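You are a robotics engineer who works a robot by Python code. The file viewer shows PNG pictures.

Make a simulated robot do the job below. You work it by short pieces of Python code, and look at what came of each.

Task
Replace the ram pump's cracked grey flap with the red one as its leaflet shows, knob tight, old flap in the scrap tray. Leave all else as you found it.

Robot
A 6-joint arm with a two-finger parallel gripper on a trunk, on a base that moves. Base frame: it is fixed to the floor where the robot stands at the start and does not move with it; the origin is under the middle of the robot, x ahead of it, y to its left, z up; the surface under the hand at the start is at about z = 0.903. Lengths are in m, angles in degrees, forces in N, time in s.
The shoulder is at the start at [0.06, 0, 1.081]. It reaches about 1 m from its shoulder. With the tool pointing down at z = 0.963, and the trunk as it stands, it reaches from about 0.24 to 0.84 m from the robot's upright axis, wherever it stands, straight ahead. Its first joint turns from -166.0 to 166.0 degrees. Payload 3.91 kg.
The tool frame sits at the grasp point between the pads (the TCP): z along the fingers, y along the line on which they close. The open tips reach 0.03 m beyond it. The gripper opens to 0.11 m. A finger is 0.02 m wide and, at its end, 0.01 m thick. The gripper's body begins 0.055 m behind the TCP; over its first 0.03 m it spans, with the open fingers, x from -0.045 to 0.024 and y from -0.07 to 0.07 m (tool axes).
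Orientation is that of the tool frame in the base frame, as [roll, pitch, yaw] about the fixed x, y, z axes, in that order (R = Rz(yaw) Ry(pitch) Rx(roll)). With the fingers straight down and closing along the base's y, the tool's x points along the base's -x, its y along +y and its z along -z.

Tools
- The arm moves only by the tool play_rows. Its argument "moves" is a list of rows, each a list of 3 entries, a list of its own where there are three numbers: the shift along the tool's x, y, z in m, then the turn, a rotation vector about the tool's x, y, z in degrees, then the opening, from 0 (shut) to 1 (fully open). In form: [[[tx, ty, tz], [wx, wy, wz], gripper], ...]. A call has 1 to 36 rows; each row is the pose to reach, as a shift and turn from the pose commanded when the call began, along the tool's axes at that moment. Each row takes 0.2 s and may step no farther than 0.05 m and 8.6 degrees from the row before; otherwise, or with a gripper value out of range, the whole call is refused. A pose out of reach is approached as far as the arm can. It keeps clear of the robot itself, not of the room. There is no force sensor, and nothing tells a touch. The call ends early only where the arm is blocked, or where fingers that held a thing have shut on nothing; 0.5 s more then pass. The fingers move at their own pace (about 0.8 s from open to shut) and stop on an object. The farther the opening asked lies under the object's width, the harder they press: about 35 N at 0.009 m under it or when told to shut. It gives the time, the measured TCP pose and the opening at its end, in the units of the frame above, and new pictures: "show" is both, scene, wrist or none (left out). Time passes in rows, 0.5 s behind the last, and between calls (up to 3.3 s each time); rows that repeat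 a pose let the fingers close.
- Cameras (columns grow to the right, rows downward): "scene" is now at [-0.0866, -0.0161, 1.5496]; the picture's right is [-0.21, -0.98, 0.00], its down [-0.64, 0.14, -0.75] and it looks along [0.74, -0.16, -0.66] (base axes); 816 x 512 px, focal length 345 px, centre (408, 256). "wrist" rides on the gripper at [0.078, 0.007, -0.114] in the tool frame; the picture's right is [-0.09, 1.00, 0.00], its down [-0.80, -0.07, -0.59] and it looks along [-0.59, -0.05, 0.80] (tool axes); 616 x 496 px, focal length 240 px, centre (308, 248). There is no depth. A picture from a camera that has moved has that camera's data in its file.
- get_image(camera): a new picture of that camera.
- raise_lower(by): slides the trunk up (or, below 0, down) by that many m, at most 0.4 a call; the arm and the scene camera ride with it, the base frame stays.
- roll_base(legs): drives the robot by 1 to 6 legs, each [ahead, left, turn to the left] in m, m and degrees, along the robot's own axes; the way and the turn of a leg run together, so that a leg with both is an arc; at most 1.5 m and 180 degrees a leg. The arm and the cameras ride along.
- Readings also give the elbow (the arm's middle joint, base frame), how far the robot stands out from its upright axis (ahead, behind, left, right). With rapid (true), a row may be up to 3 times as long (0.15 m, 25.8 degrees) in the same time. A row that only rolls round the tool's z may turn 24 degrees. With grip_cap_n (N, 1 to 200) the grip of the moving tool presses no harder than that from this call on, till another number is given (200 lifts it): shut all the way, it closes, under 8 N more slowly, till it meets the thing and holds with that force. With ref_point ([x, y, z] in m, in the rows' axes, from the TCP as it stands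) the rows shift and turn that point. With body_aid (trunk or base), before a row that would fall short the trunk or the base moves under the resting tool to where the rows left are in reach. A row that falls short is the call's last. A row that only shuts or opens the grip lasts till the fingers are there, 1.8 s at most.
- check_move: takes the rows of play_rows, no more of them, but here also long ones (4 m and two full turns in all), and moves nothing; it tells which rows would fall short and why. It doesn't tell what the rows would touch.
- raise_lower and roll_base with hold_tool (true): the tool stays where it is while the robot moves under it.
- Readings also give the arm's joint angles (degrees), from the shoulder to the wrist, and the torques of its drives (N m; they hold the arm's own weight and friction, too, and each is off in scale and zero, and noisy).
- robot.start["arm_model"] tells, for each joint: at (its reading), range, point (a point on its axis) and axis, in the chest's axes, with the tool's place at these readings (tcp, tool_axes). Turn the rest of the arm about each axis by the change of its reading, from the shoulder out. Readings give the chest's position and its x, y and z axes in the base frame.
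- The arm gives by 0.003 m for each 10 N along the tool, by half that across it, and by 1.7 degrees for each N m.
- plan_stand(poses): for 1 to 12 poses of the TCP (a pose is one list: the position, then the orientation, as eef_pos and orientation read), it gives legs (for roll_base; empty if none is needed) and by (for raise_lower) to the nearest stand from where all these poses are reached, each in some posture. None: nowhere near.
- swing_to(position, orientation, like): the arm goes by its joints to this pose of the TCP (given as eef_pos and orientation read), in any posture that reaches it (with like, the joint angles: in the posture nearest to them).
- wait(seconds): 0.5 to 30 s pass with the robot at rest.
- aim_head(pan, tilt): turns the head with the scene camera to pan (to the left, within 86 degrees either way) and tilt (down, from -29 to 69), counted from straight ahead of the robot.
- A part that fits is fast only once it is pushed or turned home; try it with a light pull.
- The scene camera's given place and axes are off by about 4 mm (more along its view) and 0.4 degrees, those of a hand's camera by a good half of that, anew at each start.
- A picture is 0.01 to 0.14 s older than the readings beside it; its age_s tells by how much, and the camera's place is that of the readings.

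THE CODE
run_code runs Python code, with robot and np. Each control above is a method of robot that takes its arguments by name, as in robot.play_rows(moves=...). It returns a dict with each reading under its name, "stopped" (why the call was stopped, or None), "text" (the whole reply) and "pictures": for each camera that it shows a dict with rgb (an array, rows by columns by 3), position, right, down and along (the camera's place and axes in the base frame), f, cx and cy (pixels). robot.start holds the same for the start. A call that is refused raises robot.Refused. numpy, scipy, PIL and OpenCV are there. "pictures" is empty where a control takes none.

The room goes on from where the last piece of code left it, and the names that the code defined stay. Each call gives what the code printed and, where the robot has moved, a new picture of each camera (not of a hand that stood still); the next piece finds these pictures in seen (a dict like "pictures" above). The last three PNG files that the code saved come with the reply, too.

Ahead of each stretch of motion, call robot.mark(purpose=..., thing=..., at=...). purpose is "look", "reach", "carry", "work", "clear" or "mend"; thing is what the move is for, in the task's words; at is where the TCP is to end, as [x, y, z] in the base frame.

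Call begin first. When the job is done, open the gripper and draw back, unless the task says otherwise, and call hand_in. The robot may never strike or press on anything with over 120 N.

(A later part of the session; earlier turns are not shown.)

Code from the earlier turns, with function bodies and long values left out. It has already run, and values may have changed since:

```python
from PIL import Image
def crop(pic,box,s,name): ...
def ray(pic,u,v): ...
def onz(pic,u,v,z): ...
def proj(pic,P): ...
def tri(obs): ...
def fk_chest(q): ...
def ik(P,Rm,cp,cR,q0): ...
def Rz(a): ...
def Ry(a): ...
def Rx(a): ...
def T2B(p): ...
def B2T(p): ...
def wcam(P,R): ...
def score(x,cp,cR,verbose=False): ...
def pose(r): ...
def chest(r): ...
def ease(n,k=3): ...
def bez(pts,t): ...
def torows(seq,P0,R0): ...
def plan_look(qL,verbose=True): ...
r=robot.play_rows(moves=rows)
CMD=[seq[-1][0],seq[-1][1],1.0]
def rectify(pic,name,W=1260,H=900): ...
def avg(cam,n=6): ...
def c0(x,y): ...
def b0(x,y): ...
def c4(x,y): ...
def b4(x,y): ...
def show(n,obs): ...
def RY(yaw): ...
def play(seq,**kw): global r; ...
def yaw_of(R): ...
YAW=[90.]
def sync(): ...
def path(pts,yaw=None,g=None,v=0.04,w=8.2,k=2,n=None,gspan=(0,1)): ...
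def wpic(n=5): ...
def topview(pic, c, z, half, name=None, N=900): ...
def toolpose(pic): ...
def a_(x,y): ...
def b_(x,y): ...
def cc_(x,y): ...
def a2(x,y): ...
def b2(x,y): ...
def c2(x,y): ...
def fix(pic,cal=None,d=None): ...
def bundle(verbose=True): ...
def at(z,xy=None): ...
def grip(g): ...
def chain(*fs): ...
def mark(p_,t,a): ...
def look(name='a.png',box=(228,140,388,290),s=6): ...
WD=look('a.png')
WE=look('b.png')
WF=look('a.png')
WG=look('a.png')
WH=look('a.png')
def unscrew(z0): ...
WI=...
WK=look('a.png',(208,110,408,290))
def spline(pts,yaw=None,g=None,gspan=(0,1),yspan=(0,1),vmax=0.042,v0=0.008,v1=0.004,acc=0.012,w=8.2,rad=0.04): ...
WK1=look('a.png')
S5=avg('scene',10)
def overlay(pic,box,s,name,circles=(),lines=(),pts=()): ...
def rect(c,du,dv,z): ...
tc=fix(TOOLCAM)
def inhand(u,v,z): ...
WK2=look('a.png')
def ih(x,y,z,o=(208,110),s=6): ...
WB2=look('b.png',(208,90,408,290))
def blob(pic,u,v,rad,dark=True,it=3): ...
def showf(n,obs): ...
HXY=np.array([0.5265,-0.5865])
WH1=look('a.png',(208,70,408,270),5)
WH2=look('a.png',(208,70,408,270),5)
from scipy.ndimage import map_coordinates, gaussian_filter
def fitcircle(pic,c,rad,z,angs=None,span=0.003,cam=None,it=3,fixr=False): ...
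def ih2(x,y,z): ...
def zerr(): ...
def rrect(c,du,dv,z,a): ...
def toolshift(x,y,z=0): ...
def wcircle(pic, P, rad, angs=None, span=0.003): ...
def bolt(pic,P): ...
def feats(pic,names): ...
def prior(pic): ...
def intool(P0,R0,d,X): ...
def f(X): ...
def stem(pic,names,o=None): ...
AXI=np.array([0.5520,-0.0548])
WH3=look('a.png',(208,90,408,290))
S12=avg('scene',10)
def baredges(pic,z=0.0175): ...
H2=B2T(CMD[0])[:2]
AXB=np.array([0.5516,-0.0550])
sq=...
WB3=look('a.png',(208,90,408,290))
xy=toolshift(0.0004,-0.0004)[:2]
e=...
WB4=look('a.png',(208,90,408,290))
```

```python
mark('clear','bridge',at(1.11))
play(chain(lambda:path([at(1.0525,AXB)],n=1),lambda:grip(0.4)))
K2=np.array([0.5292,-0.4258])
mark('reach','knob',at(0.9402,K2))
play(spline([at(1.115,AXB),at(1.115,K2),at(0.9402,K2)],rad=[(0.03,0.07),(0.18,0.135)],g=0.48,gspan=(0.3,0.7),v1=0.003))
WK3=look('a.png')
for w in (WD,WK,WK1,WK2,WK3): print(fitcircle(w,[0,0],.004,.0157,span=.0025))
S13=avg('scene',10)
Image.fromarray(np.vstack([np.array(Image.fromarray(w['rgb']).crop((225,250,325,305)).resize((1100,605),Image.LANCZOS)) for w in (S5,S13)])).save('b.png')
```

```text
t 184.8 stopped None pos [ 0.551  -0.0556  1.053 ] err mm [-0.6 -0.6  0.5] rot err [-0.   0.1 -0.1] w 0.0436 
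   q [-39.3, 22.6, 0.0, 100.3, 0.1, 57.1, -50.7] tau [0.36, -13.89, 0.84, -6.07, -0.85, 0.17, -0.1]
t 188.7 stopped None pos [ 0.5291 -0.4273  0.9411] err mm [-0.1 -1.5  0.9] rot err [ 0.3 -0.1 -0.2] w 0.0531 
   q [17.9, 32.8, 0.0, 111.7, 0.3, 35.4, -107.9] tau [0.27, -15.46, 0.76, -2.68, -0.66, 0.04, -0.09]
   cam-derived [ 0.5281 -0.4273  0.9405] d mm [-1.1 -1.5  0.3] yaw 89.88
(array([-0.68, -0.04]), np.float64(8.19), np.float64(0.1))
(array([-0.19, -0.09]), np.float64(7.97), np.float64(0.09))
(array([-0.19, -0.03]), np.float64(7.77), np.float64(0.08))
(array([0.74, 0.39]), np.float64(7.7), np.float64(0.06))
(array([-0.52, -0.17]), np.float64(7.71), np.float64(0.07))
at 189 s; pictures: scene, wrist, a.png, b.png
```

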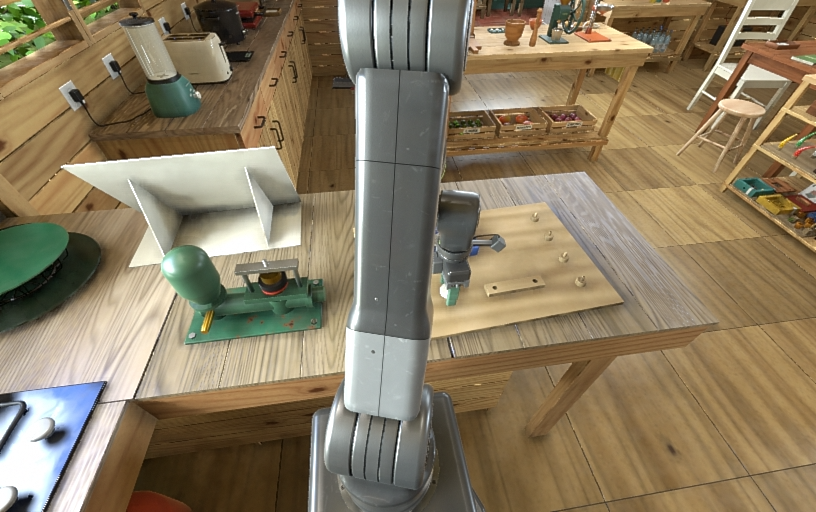

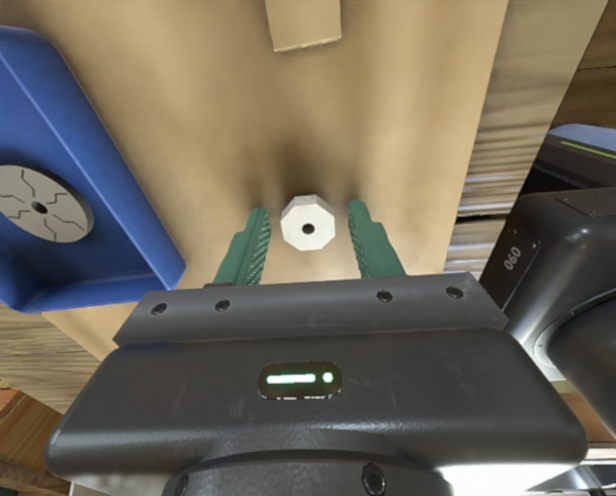

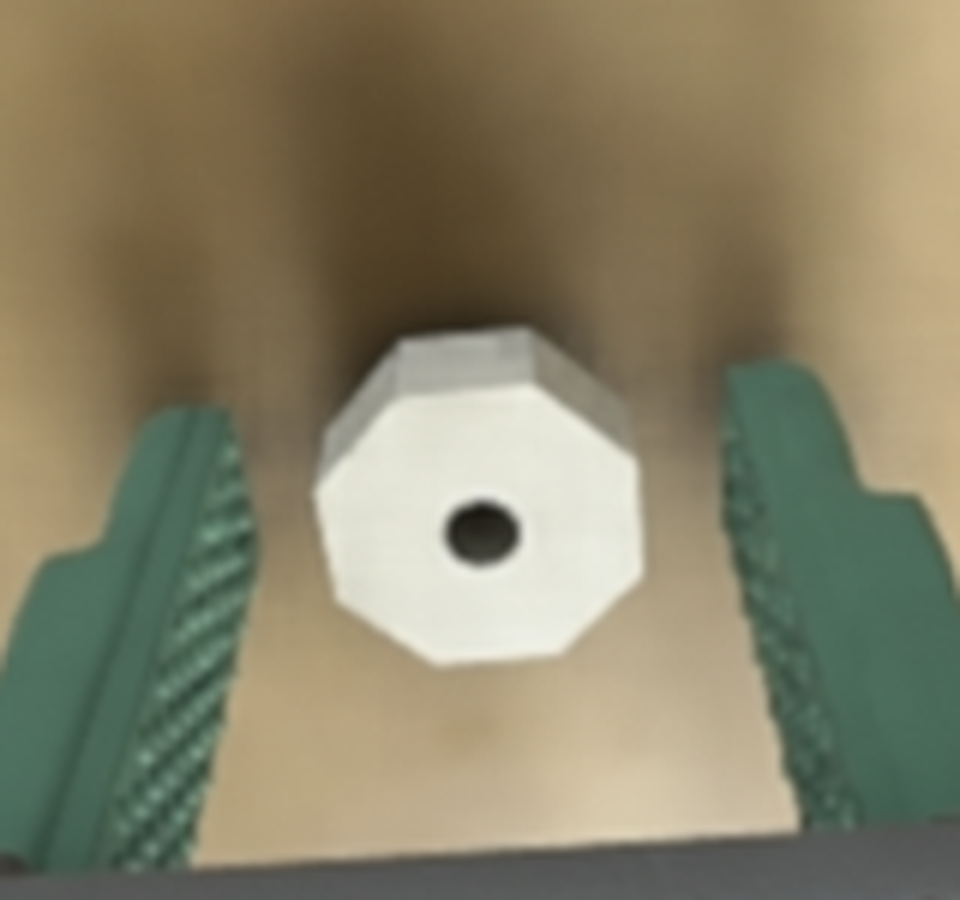

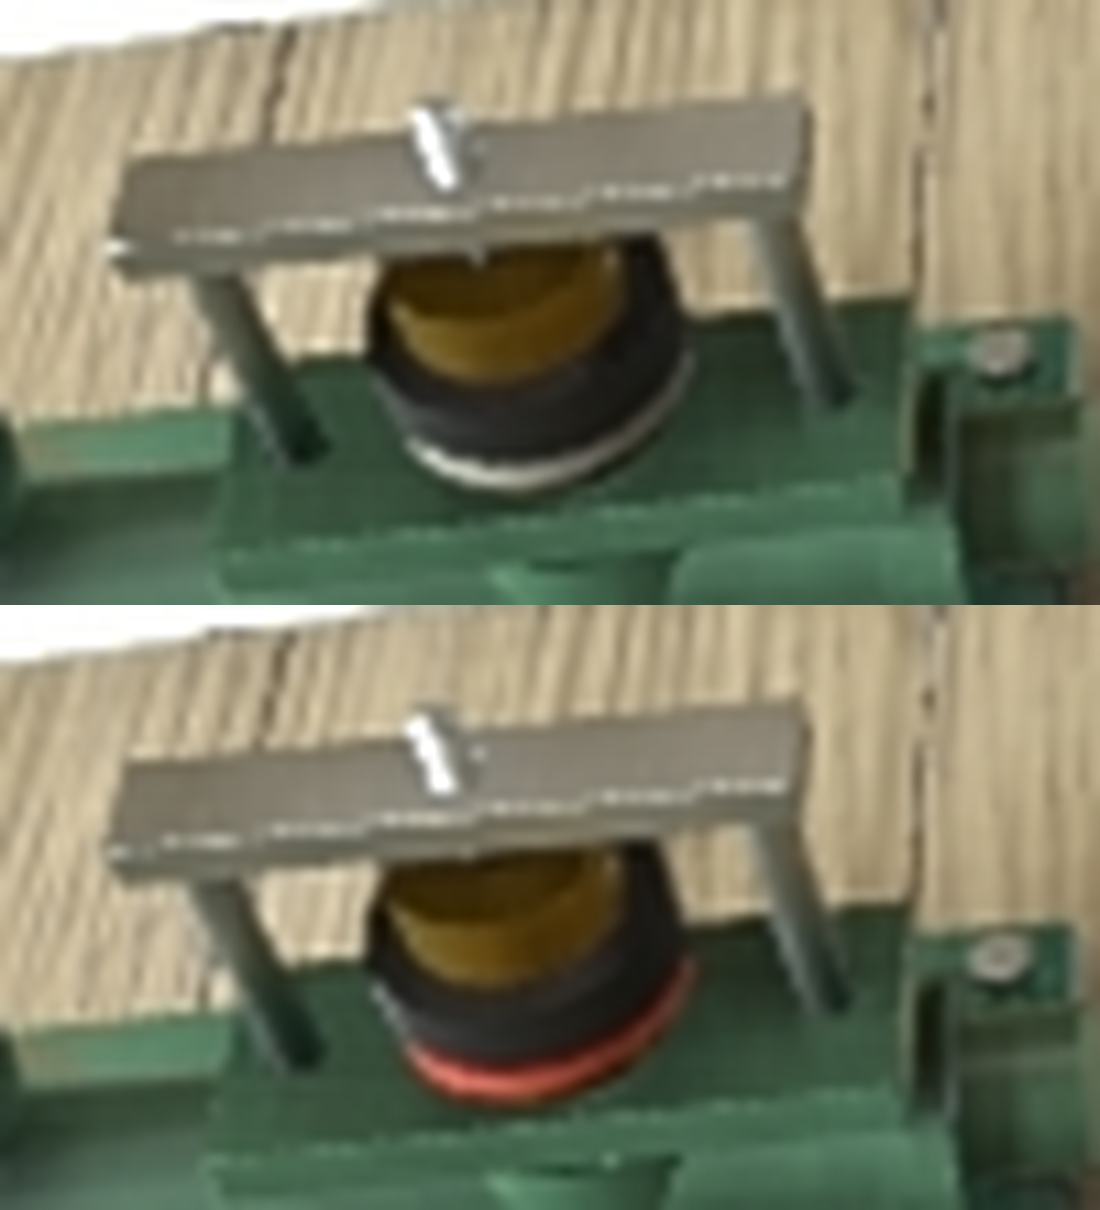

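```python
play(grip(0.))
AXK=np.array([0.5516,-0.0548])
mark('carry','knob',at(1.075))
sq=spline([at(1.125,K2),at(1.125,AXK),at(1.093,AXK)],rad=[(0.15,0.18),(0.07,0.02)],yaw=202.5,yspan=(0.05,0.97),v1=0.002);print(len(sq))
print(robot.check_move(moves=torows(sq,CMD[0],CMD[1]))['text'])
play(sq)
WK4=look('a.png',(208,110,408,290))
for w in (WF,WG,WH,WI,WK): stem(w,['BR','BL'])
t,b=stem(WK4,['BR','BL']);print(fitcircle(WK4,[0,0],.004,.0157,span=.0025))
```

```text
t 189.9 stopped None pos [ 0.5286 -0.426   0.941 ] err mm [-0.6 -0.2  0.8] rot err [ 0.4 -0.1 -0.2] w 0.0344 
   q [17.8, 32.8, 0.0, 111.7, 0.4, 35.5, -108.0] tau [0.33, -14.84, 0.74, -2.33, -0.67, 0.14, -0.06]
19
every row is in reach
t 194.0 stopped None pos [ 0.5514 -0.0528  1.0934] err mm [-0.2  2.   0.4] rot err [-0.22  0.02  0.1 ] w 0.0344 
   q [-39.6, 19.2, 0.0, 97.2, 0.0, 63.6, -162.8] tau [-0.19, -13.31, 0.69, -6.83, -1.02, -0.01, -0.04]
   cam-derived [ 0.5505 -0.0531  1.0921] d mm [-1.1  1.7 -0.9] yaw -157.5
stem top in tool [-0.08 -0.3  19.83] seat [-0.12 -0.01 94.26] tcp [ 0.5519 -0.0548  1.0709] max res 4.8
stem top in tool [ 0.2  -0.18 21.02] seat [ 0.32  0.12 95.45] tcp [ 0.5516 -0.0548  1.0721] max res 6.7
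stem top in tool [-0.02 -0.21 22.32] seat [-0.32  0.04 96.75] tcp [ 0.5517 -0.0548  1.0734] max res 1.5
stem top in tool [ 0.59 -0.16 27.54] seat [  0.48   0.25 101.97] tcp [ 0.5512 -0.055   1.0786] max res 1.4
stem top in tool [-0.25  0.   61.77] seat [ -0.39   0.51 136.2 ] tcp [ 0.5519 -0.0548  1.1128] max res 2.7
stem top in tool [-0.32  1.59 41.74] seat [ -0.31   1.51 116.18] tcp [ 0.5513 -0.0529  1.0928] max res 1.1
(array([-0.11, -0.01]), np.float64(7.84), np.float64(0.1))
at 194 s; pictures: scene, wrist, a.png
```

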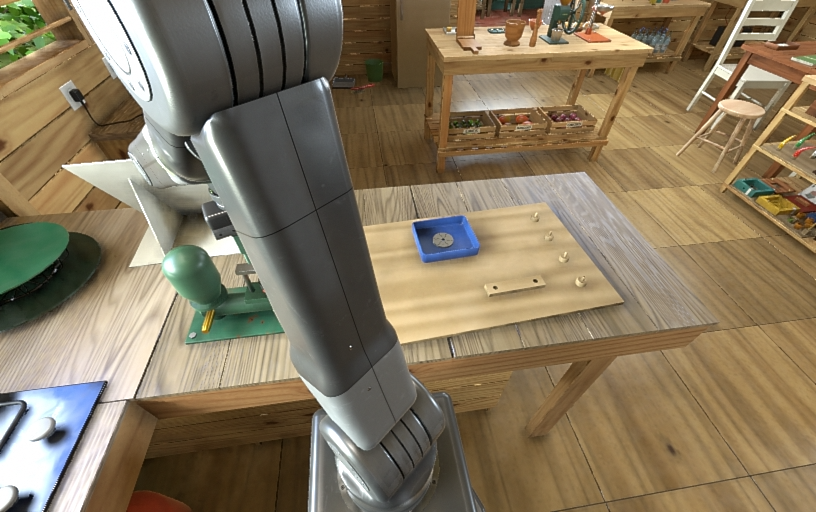

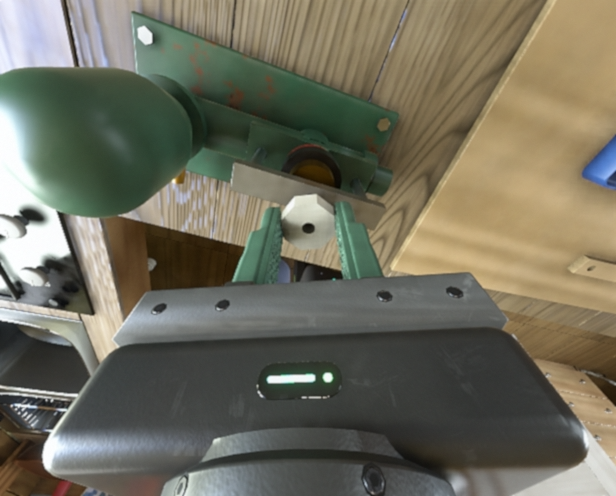

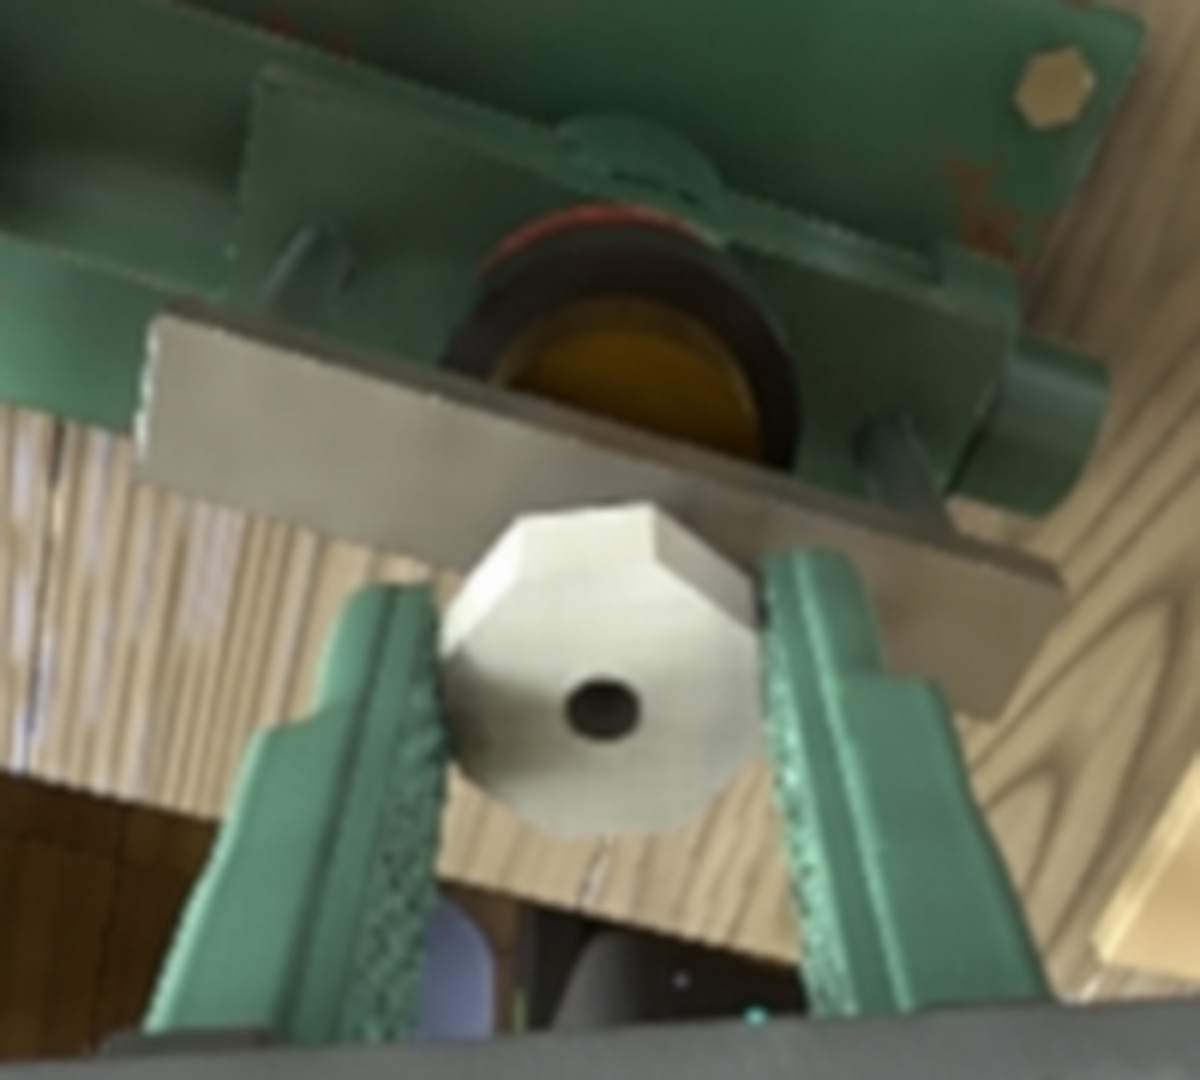

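```python
play(path([toolshift(-0.0004,0.0012,0.0035)],n=3))
WK5=wpic();t,b=stem(WK5,['BR','BL'])
d=t[:2]-[0.0003,-0.0002];print(d)
if np.linalg.norm(d)<0.0013:
    xy=toolshift(0.7*d[0],0.7*d[1])[:2]
    play(spline([at(1.0885,xy),at(1.080,xy)],vmax=0.003,v0=0.002,v1=0.002,rad=0.0005))
    e=zerr();print(e)
    if e<0.0025:
        play(path([at(1.073,xy)],n=3));print(zerr())
WK6=look('a.png',(208,110,408,290));stem(WK6,['BR','BL']);print(fitcircle(WK6,[0,0],.004,.0157,span=.0025))
```

```text
t 195.0 stopped None pos [ 0.551  -0.0559  1.0909] err mm [-0.7  0.2  1.4] rot err [-0.04  0.09  0.  ] w 0.0344 
   q [-39.4, 19.3, 0.0, 97.6, 0.0, 63.2, -163.1] tau [0.62, -13.3, 0.73, -6.79, -0.95, 0.11, -0.14]
stem top in tool [ 0.22 -0.6  39.11] seat [  0.26  -0.54 113.54] tcp [ 0.5517 -0.0552  1.0902] max res 2.3
[-0.0001 -0.0004]
t 196.1 stopped None pos [ 0.5522 -0.0563  1.0809] err mm [ 0.6 -0.5  0.9] rot err [-0.04  0.09  0.  ] w 0.0344 
   q [-39.3, 20.1, 0.0, 98.3, 0.0, 61.7, -163.1] tau [0.42, -12.75, 0.47, -6.38, -1.0, 0.09, -0.06]
0.0008121914733307811
t 196.8 stopped None pos [ 0.5513 -0.0546  1.0775] err mm [-0.2  1.3  4.5] rot err [0.09 0.04 0.  ] w 0.0344 
   q [-39.4, 20.5, 0.0, 98.7, 0.1, 60.7, -163.1] tau [0.57, -11.95, 0.61, -4.94, -1.02, 0.23, -0.06]
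0.0034943728660241646
   cam-derived [ 0.5502 -0.0554  1.0755] d mm [-1.3  0.4  2.5] yaw -157.45
stem top in tool [-0.02 -0.24 25.21] seat [-0.13 -0.08 99.64] tcp [ 0.5517 -0.0548  1.0763] max res 1.6
(array([ 0.07, -0.05]), np.float64(7.85), np.float64(0.08))
at 197 s; pictures: scene, wrist, a.png
```

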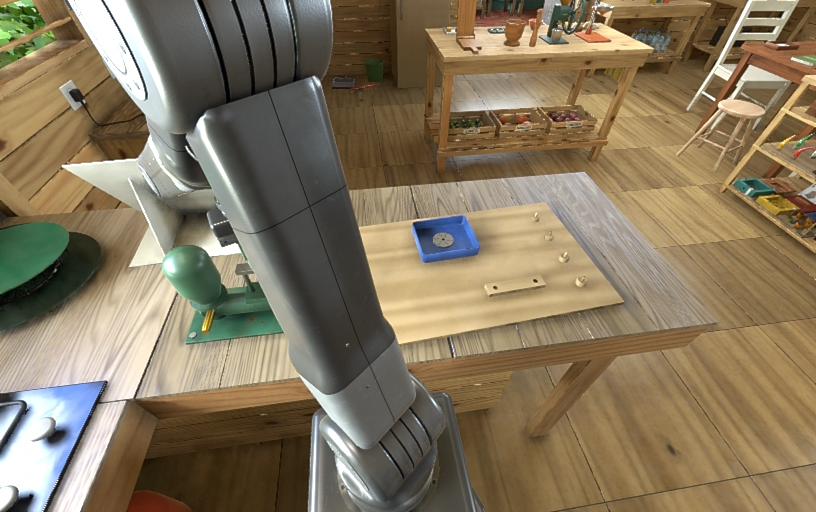

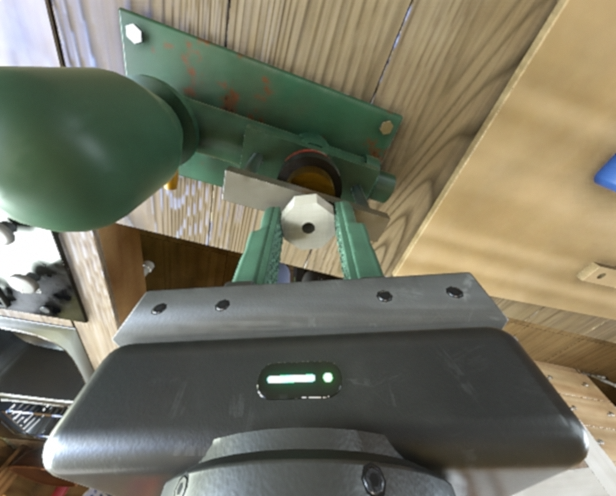

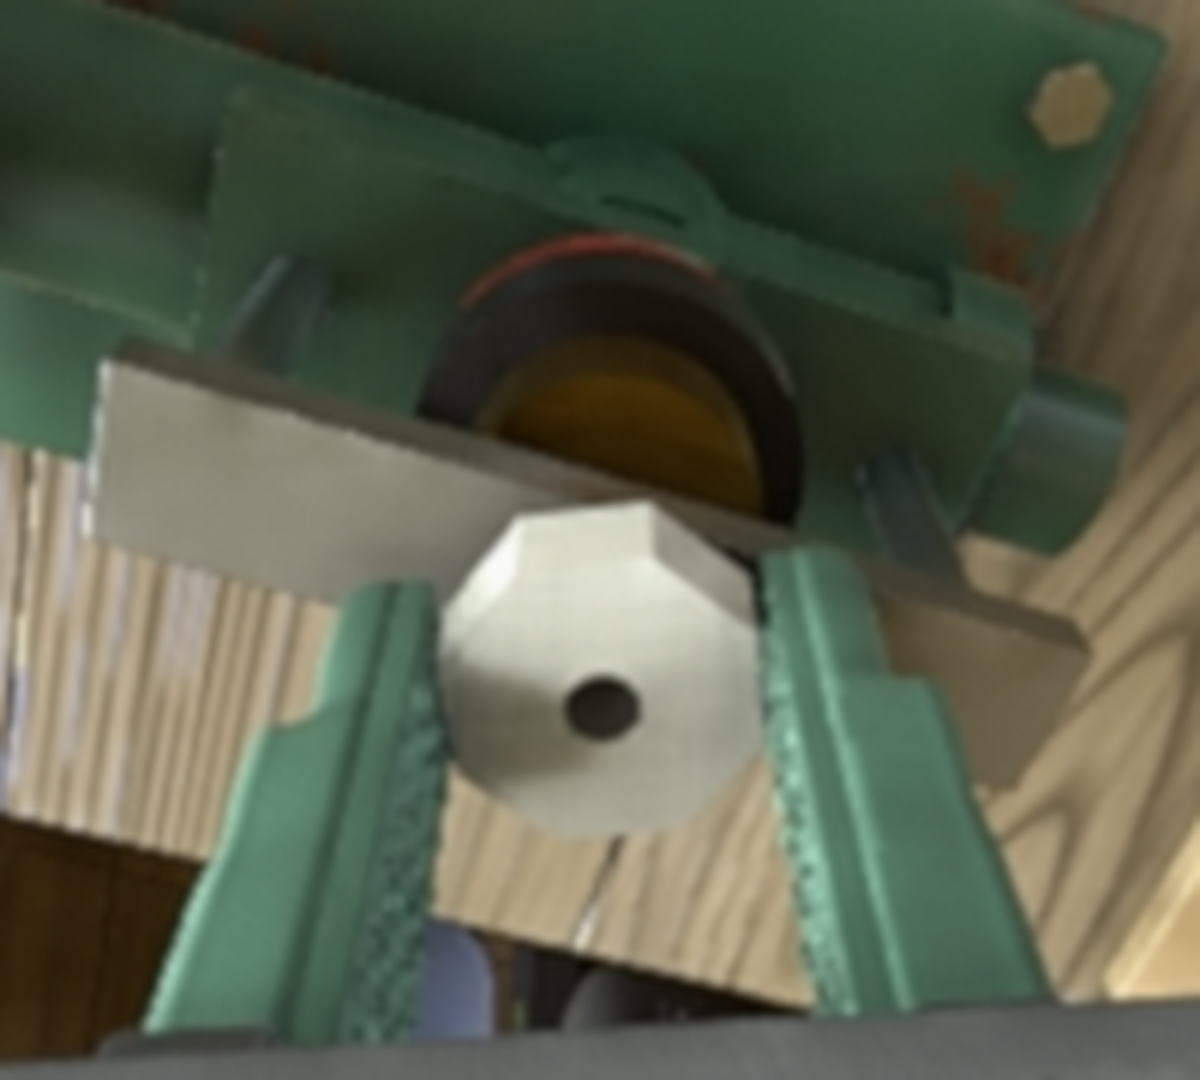

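```python
AXS=np.array([0.5516,-0.0552])
mark('work','knob',at(1.0695))
play(path([at(1.0728,AXS)],yaw=-112.5,w=16))
WS1=look('a.png');print(zerr())
play(path([at(1.0785,AXS)],n=2));print('pull',zerr())
WS1b=wpic()
for w in (WD,WS1,WS1b): stem(w,['BR']);print(fitcircle(w,[0,0],.004,.0157,span=.0025))
```

```text
t 201.4 stopped None pos [ 0.5523 -0.0552  1.0744] err mm [ 0.7 -0.   1.6] rot err [0.13 0.05 0.  ] w 0.0344 
   q [-39.3, 20.6, 0.0, 98.7, 0.1, 60.6, 151.9] tau [0.28, -12.0, 0.92, -5.34, -0.97, -0.04, -0.12]
   cam-derived [ 0.5496 -0.0553  1.0744] d mm [-2.  -0.1  1.6] yaw -112.62
0.0015803213274403483
t 201.9 stopped None pos [ 0.5523 -0.0552  1.0744] err mm [ 0.7 -0.  -4.1] rot err [ 0.09 -0.04 -0.1 ] w 0.0344 
   q [-39.4, 20.5, 0.0, 98.8, 0.1, 60.6, 152.0] tau [-0.56, -17.59, 0.85, -9.06, -1.32, 0.37, -0.06]
pull -0.004094819641478509
stem top in tool [-0.15 -0.08 18.78] seat [-0.34  0.19 93.22] tcp [ 0.5518 -0.0545  1.0698] max res 2.4
(array([-0.68, -0.04]), np.float64(8.19), np.float64(0.1))
stem top in tool [-0.92 -1.1  23.08] seat [-1.12 -0.94 97.51] tcp [ 0.553  -0.0541  1.0741] max res 3.4
(array([0.03, 0.05]), np.float64(7.99), np.float64(0.08))
stem top in tool [ 0.25 -0.2  23.21] seat [ 0.09 -0.12 97.64] tcp [ 0.5517 -0.0549  1.0743] max res 1.3
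(array([0.03, 0.07]), np.float64(7.96), np.float64(0.08))
at 202 s; pictures: scene, wrist, a.png
```

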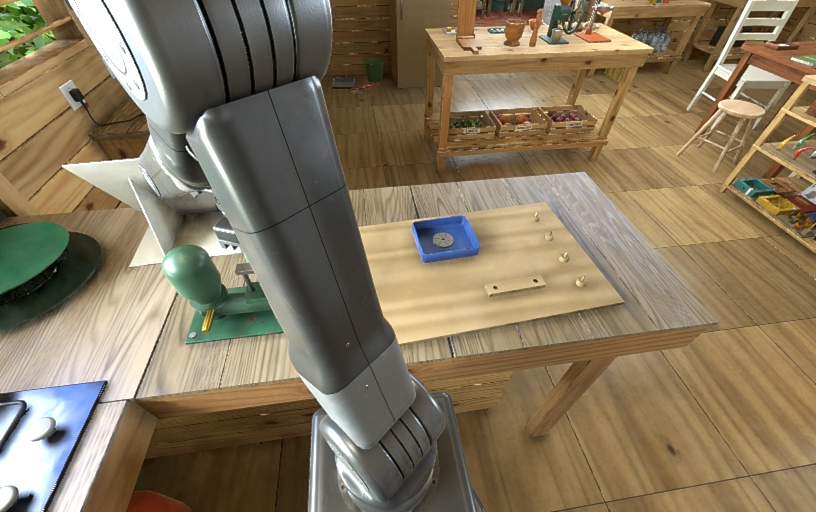

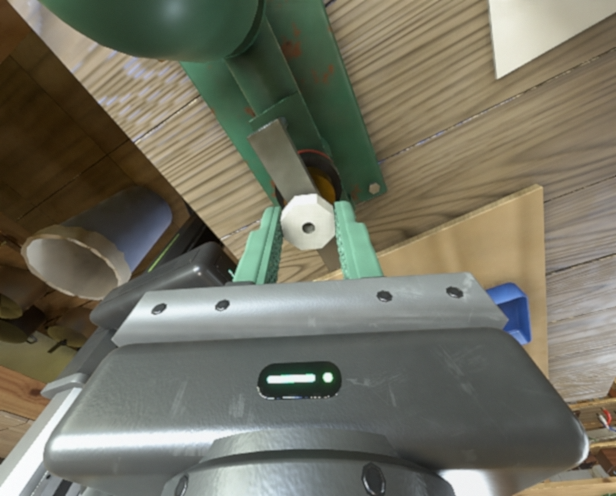

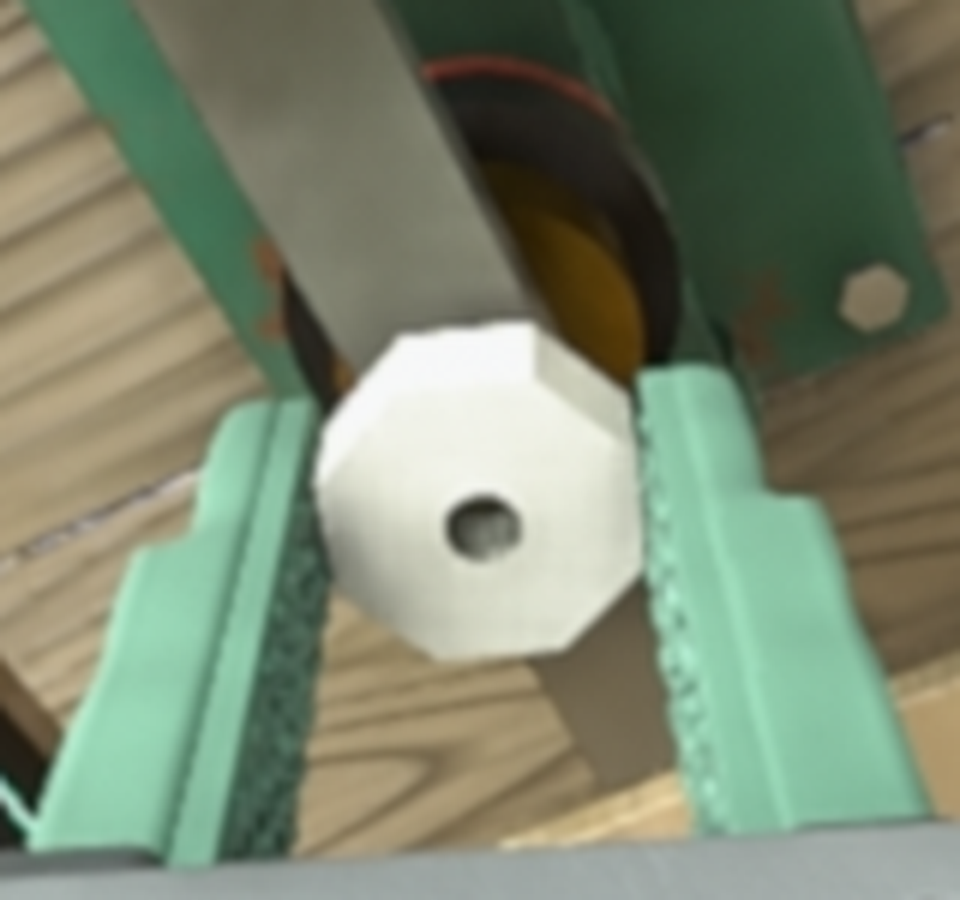

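```python
def screw(z0,yaw=-112.5,w=20):
    dz=0.0016*(202.5-yaw)/315
    play(chain(lambda:path([at(z0,AXS)],n=1),lambda:grip(0.43),lambda:path([at(z0,AXS)],yaw=202.5,w=23.5),lambda:grip(0.),lambda:path([at(z0-dz,AXS)],yaw=yaw,w=w)))
for z0 in (1.0738,1.0725):
    screw(z0)
    WS=look('a.png');stem(WS,['BR']);print(fitcircle(WS,[0,0],.004,.0157,span=.0025))
    if abs(r['joint torques'][6]+0.1)>0.25: break
```

```text
t 210.5 stopped None pos [ 0.5509 -0.0551  1.0731] err mm [-0.7  0.1  0.9] rot err [ 0.08  0.18 -0.1 ] w 0.0333 
   q [-39.2, 20.8, 0.0, 98.8, 0.3, 60.5, 151.8] tau [1.57, -13.3, 0.66, -5.13, -1.04, 0.35, -0.11]
   cam-derived [ 0.5499 -0.0547  1.0739] d mm [-1.7  0.5  1.7] yaw -112.61
stem top in tool [-1.35 -0.63 22.19] seat [-1.43 -0.3  96.63] tcp [ 0.5528 -0.0535  1.0732] max res 4.0
(array([-0.49,  0.02]), np.float64(7.96), np.float64(0.09))
t 219.0 stopped None pos [ 0.5522 -0.0543  1.0715] err mm [0.6 0.9 0.6] rot err [-0.13 -0.05 -0.1 ] w 0.0342 
   q [-39.4, 20.9, 0.0, 99.0, -0.1, 60.1, 152.0] tau [0.85, -12.9, 0.77, -6.48, -1.03, 0.06, -0.09]
   cam-derived [ 0.5507 -0.0546  1.0703] d mm [-0.9  0.6 -0.6] yaw -112.49
stem top in tool [-0.33 -0.41 19.82] seat [-0.3  -0.52 94.25] tcp [ 0.5521 -0.0543  1.0709] max res 1.1
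(array([-0.48,  0.02]), np.float64(8.0), np.float64(0.09))
at 219 s; pictures: scene, wrist, a.png
```

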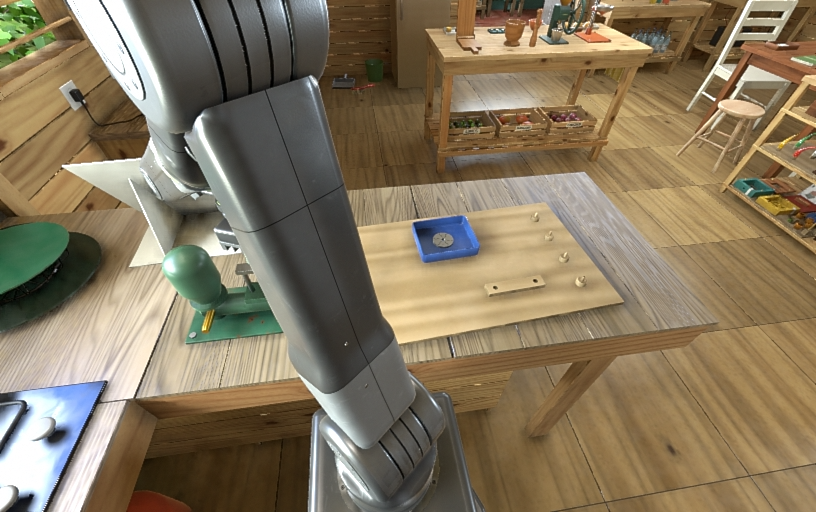

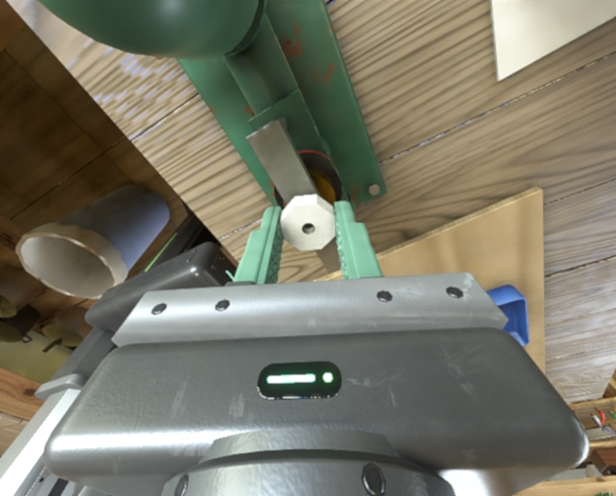

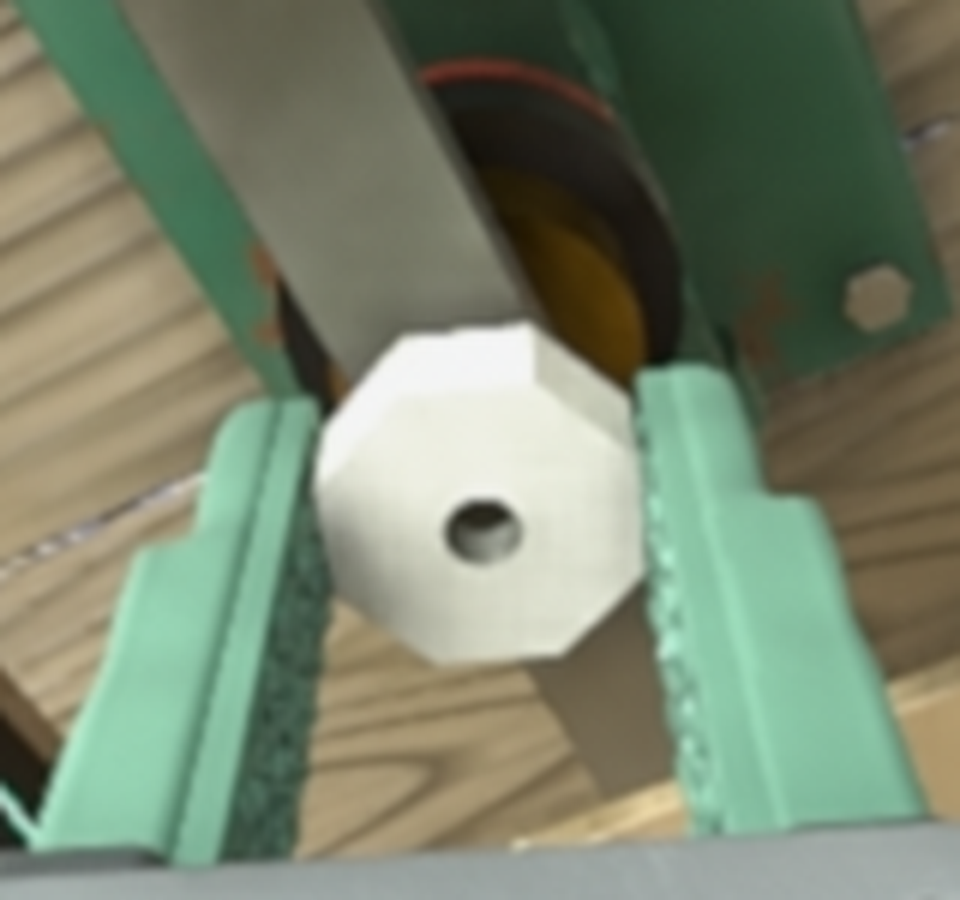

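```python
def screw(z0,yaw=-112.5,w=20,**kw):
    dz=0.0016*(202.5-yaw)/315
    play(chain(lambda:path([at(z0,AXS)],n=1),lambda:grip(0.43),lambda:path([at(z0,AXS)],yaw=202.5,w=23.5),lambda:grip(0.),lambda:path([at(z0-dz,AXS)],yaw=yaw,w=w)),**kw)
def tight(): return abs(r['joint torques'][6]+0.1)>0.17 or r['gripper_width']>0.0358
def step(a,**kw):
    play(path([at(B2T(CMD[0])[2]-0.0014*a/315,AXS)],yaw=YAW[0]-a,w=15,k=1),**kw)
screw(1.0711,yaw=-22.5,grip_cap_n=22)
while not tight() and YAW[0]>-112:
    step(45)
WS=look('a.png');stem(WS,['BR']);print(fitcircle(WS,[0,0],.004,.0157,span=.0025),YAW)
```

```text
t 226.7 stopped None pos [ 0.5522 -0.0557  1.0725] err mm [ 0.6 -0.5  2.5] rot err [-0.15  0.17  0.1 ] w 0.0353 
   q [-39.4, 21.0, 0.0, 99.0, 0.0, 60.1, 62.0] tau [-0.24, -12.51, 0.72, -4.88, -0.58, 0.51, -0.06]
t 227.6 stopped None pos [ 0.5523 -0.0557  1.0723] err mm [ 0.7 -0.5  2.5] rot err [ 0.02  0.22 -0.1 ] w 0.0353 
   q [-39.3, 21.1, 0.0, 99.0, 0.2, 60.1, 106.8] tau [0.76, -13.28, 0.54, -5.33, -0.93, 0.06, -0.12]
t 228.6 stopped None pos [ 0.5524 -0.0557  1.0722] err mm [ 0.8 -0.5  2.6] rot err [0.17 0.15 0.  ] w 0.0353 
   q [-39.3, 21.0, 0.0, 99.1, 0.3, 59.8, 151.7] tau [0.76, -12.76, 0.4, -4.62, -0.93, 0.75, -0.02]
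   cam-derived [ 0.5516 -0.0545  1.0701] d mm [0.  0.7 0.6] yaw -112.42
stem top in tool [-1.07 -0.31 19.81] seat [-1.3  -0.06 94.24] tcp [ 0.5524 -0.0537  1.0709] max res 2.4
(array([-1.07, -0.04]), np.float64(8.12), np.float64(0.08)) [-112.5]
at 229 s; pictures: scene, wrist, a.png
```

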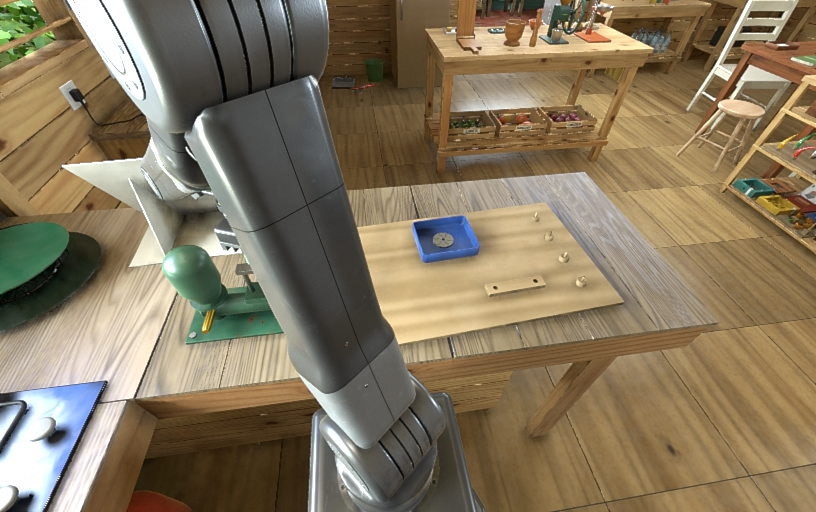

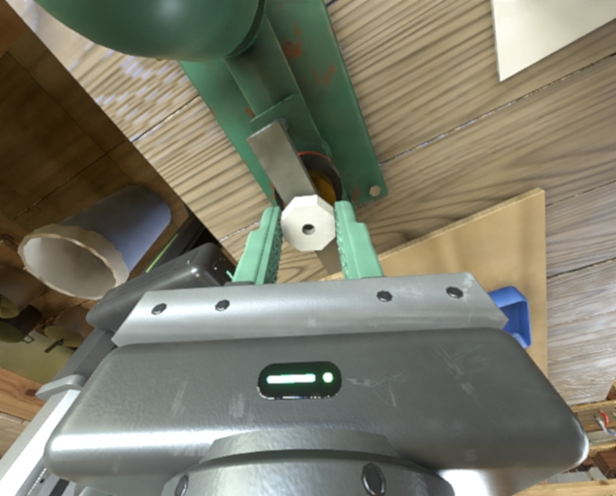

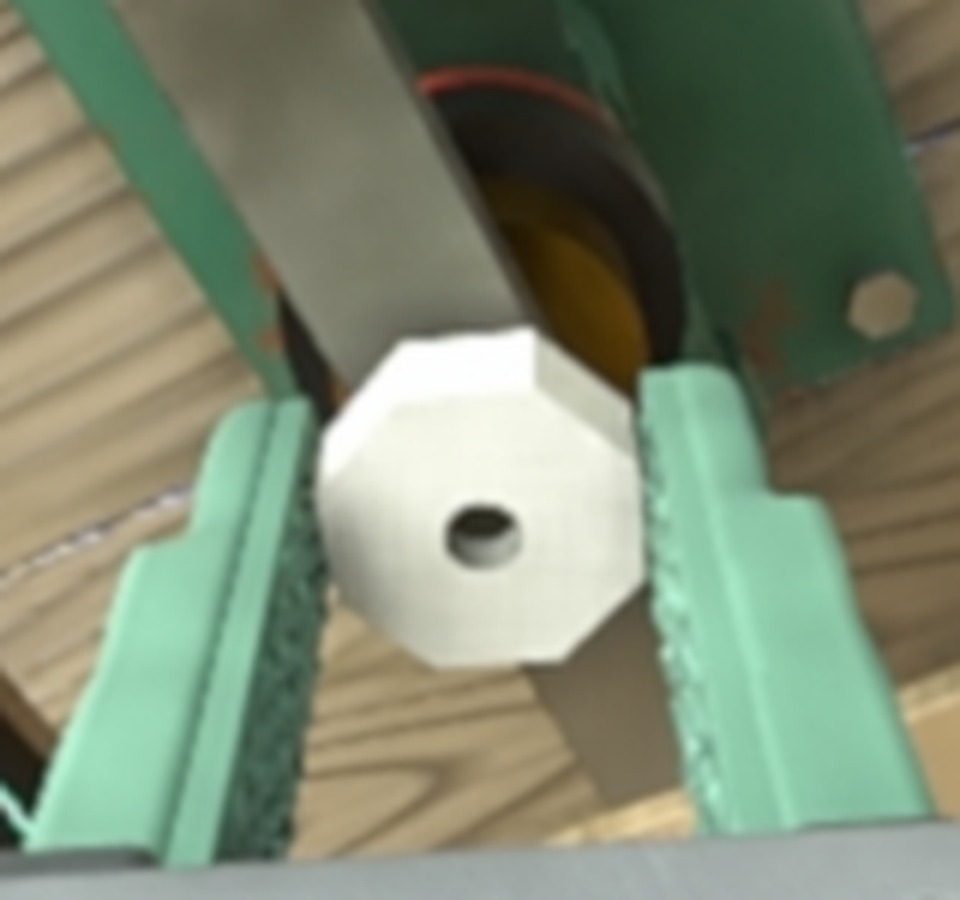

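```python
def octa(pic,z=0.0157):
    c=fitcircle(pic,[0,0],.004,z,span=.0025)[0]/1000;img=pic['rgb'].astype(float);P=[]
    for y in np.linspace(-.004,.004,9):
        xs=c[0]-0.017+np.linspace(-.003,.003,121)
        uv=proj(tc,np.stack([xs,np.full_like(xs,c[1]+y),np.full_like(xs,z)],-1))-.5
        pr=np.stack([map_coordinates(img[...,j],[uv[:,1],uv[:,0]],order=1) for j in range(3)],-1)
        P.append((y,xs[np.linalg.norm(gaussian_filter(pr,(10,0),order=(1,0),mode='nearest'),axis=1).argmax()]))
    P=np.array(P);return np.degrees(np.arctan(np.polyfit(P[:,0],P[:,1],1)[0]))
print([round(octa(w),1) for w in (WD,WE,WF,WS1,WS)])
def tight():
    global WS
    WS=wpic();a=octa(WS);print('   yaw',YAW[0],'knob vs jaws',round(a,1))
    return abs(r['joint torques'][6]+0.1)>0.17 or r['gripper_width']>0.036 or abs(a)>5
screw(1.0703,yaw=187.5,w=10)
while not tight() and YAW[0]>-90:
    step(30)
WS=look('a.png')
```

```text
[np.float64(-3.0), np.float64(0.0), np.float64(-7.5), np.float64(3.6), np.float64(0.3)]
t 234.4 stopped None pos [ 0.5521 -0.0558  1.072 ] err mm [ 0.5 -0.6  1.8] rot err [-0.  -0.   0.2] w 0.0349 
   q [-39.4, 21.0, 0.0, 99.1, 0.1, 59.8, -148.2] tau [0.83, -13.54, 0.76, -7.23, -1.24, -0.06, -0.09]
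   yaw 187.5 knob vs jaws 1.3
t 235.2 stopped None pos [ 0.5511 -0.0554  1.0707] err mm [-0.5 -0.2  0.6] rot err [ 0. -0.  0.] w 0.0349 
   q [-39.4, 21.0, 0.0, 99.2, 0.1, 59.8, -118.1] tau [0.71, -13.7, 0.52, -7.47, -1.3, -0.05, -0.11]
   yaw 157.5 knob vs jaws 2.8
t 236.0 stopped None pos [ 0.5512 -0.0553  1.0706] err mm [-0.4 -0.1  0.6] rot err [0.08 0.06 0.1 ] w 0.0349 
   q [-39.3, 21.0, 0.0, 99.2, 0.1, 59.7, -88.2] tau [1.72, -13.66, 0.69, -6.61, -1.51, 0.2, -0.01]
   yaw 127.5 knob vs jaws -6.3
   cam-derived [ 0.5514 -0.0559  1.07  ] d mm [-0.2 -0.7  0.1] yaw 127.52
at 236 s; pictures: scene, wrist, a.png
```

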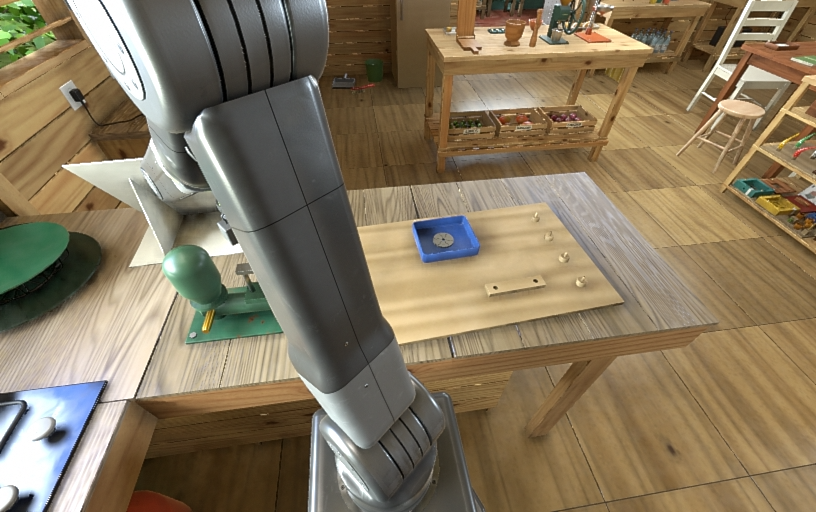

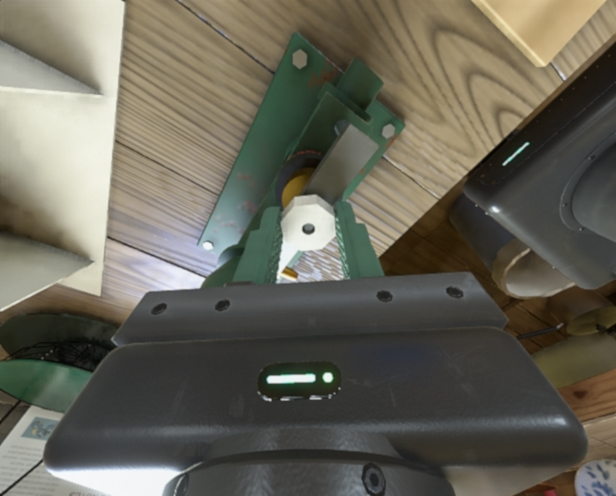

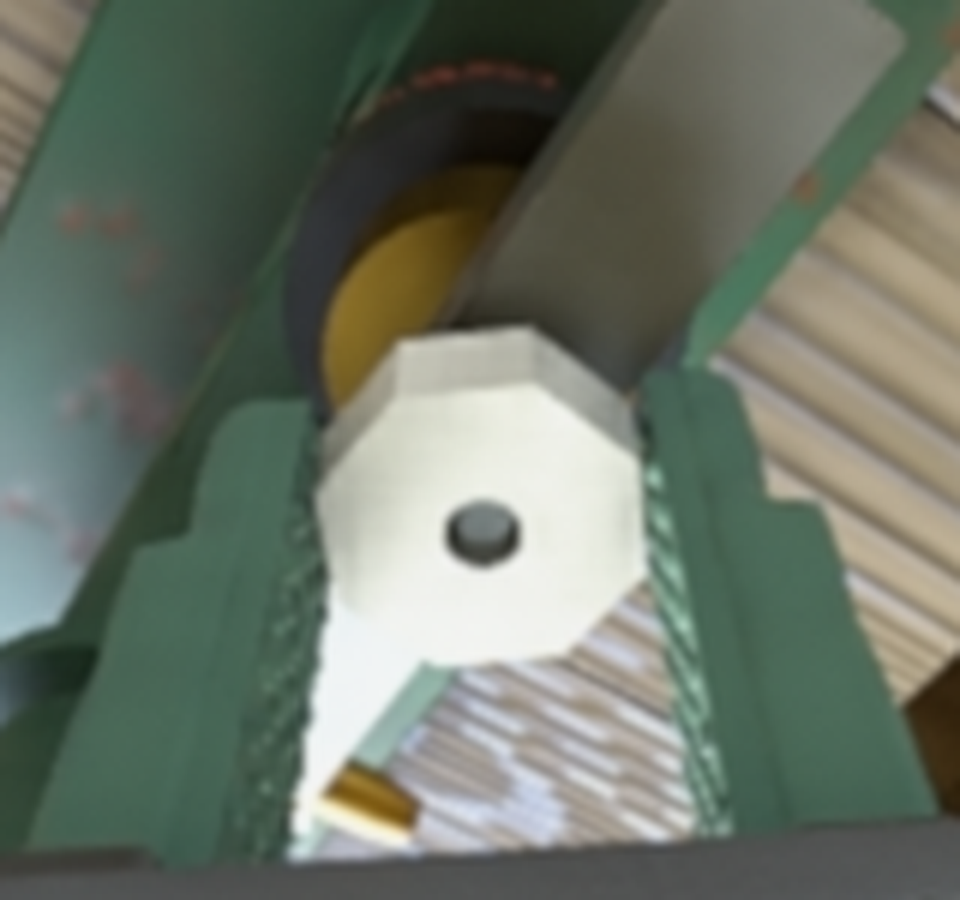

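```python
CR=[]
def tight():
    global WS
    WS=wpic();CR.append(np.array(Image.fromarray(WS['rgb']).crop((268,185,348,260)).resize((400,375),Image.LANCZOS)));print('   yaw',YAW[0])
    return abs(r['joint torques'][6]+0.1)>0.17 or r['gripper_width']>0.0356
while YAW[0]>-90:
    step(30)
    if tight(): break
Image.fromarray(np.hstack(CR[-4:])).save('b.png')
WS=look('a.png')
```

```text
t 236.8 stopped None pos [ 0.5513 -0.0553  1.0705] err mm [-0.3 -0.1  0.7] rot err [0.1  0.01 0.3 ] w 0.0349 
   q [-39.3, 21.0, 0.0, 99.2, 0.1, 59.7, -58.3] tau [1.38, -14.4, 0.93, -6.02, -1.69, 0.23, -0.09]
   yaw 97.5
t 237.5 stopped None pos [ 0.5514 -0.0553  1.0704] err mm [-0.2 -0.1  0.7] rot err [ 0.15 -0.17  0.3 ] w 0.0349 
   q [-39.3, 21.0, 0.0, 99.2, 0.1, 59.7, -28.4] tau [1.51, -13.84, 0.71, -6.26, -1.59, 0.1, -0.17]
   yaw 67.5
t 238.2 stopped None pos [ 0.5515 -0.0553  1.0703] err mm [-0.1 -0.1  0.7] rot err [ 0.14 -0.02  0.3 ] w 0.0349 
   q [-39.4, 21.0, 0.0, 99.2, 0.1, 59.6, 1.7] tau [0.92, -14.54, 0.6, -5.75, -1.29, 0.47, -0.12]
   yaw 37.5
t 239.0 stopped None pos [ 0.5514 -0.0556  1.0702] err mm [-0.2 -0.4  0.8] rot err [0.2  0.03 0.5 ] w 0.0349 
   q [-39.3, 21.1, 0.0, 99.2, 0.1, 59.6, 31.3] tau [1.82, -13.79, 0.8, -6.71, -1.4, 0.17, 0.14]
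   yaw 7.5
   cam-derived [ 0.5512 -0.0563  1.0695] d mm [-0.4 -1.1  0.1] yaw 7.95
at 239 s; pictures: scene, wrist, b.png, a.png
```

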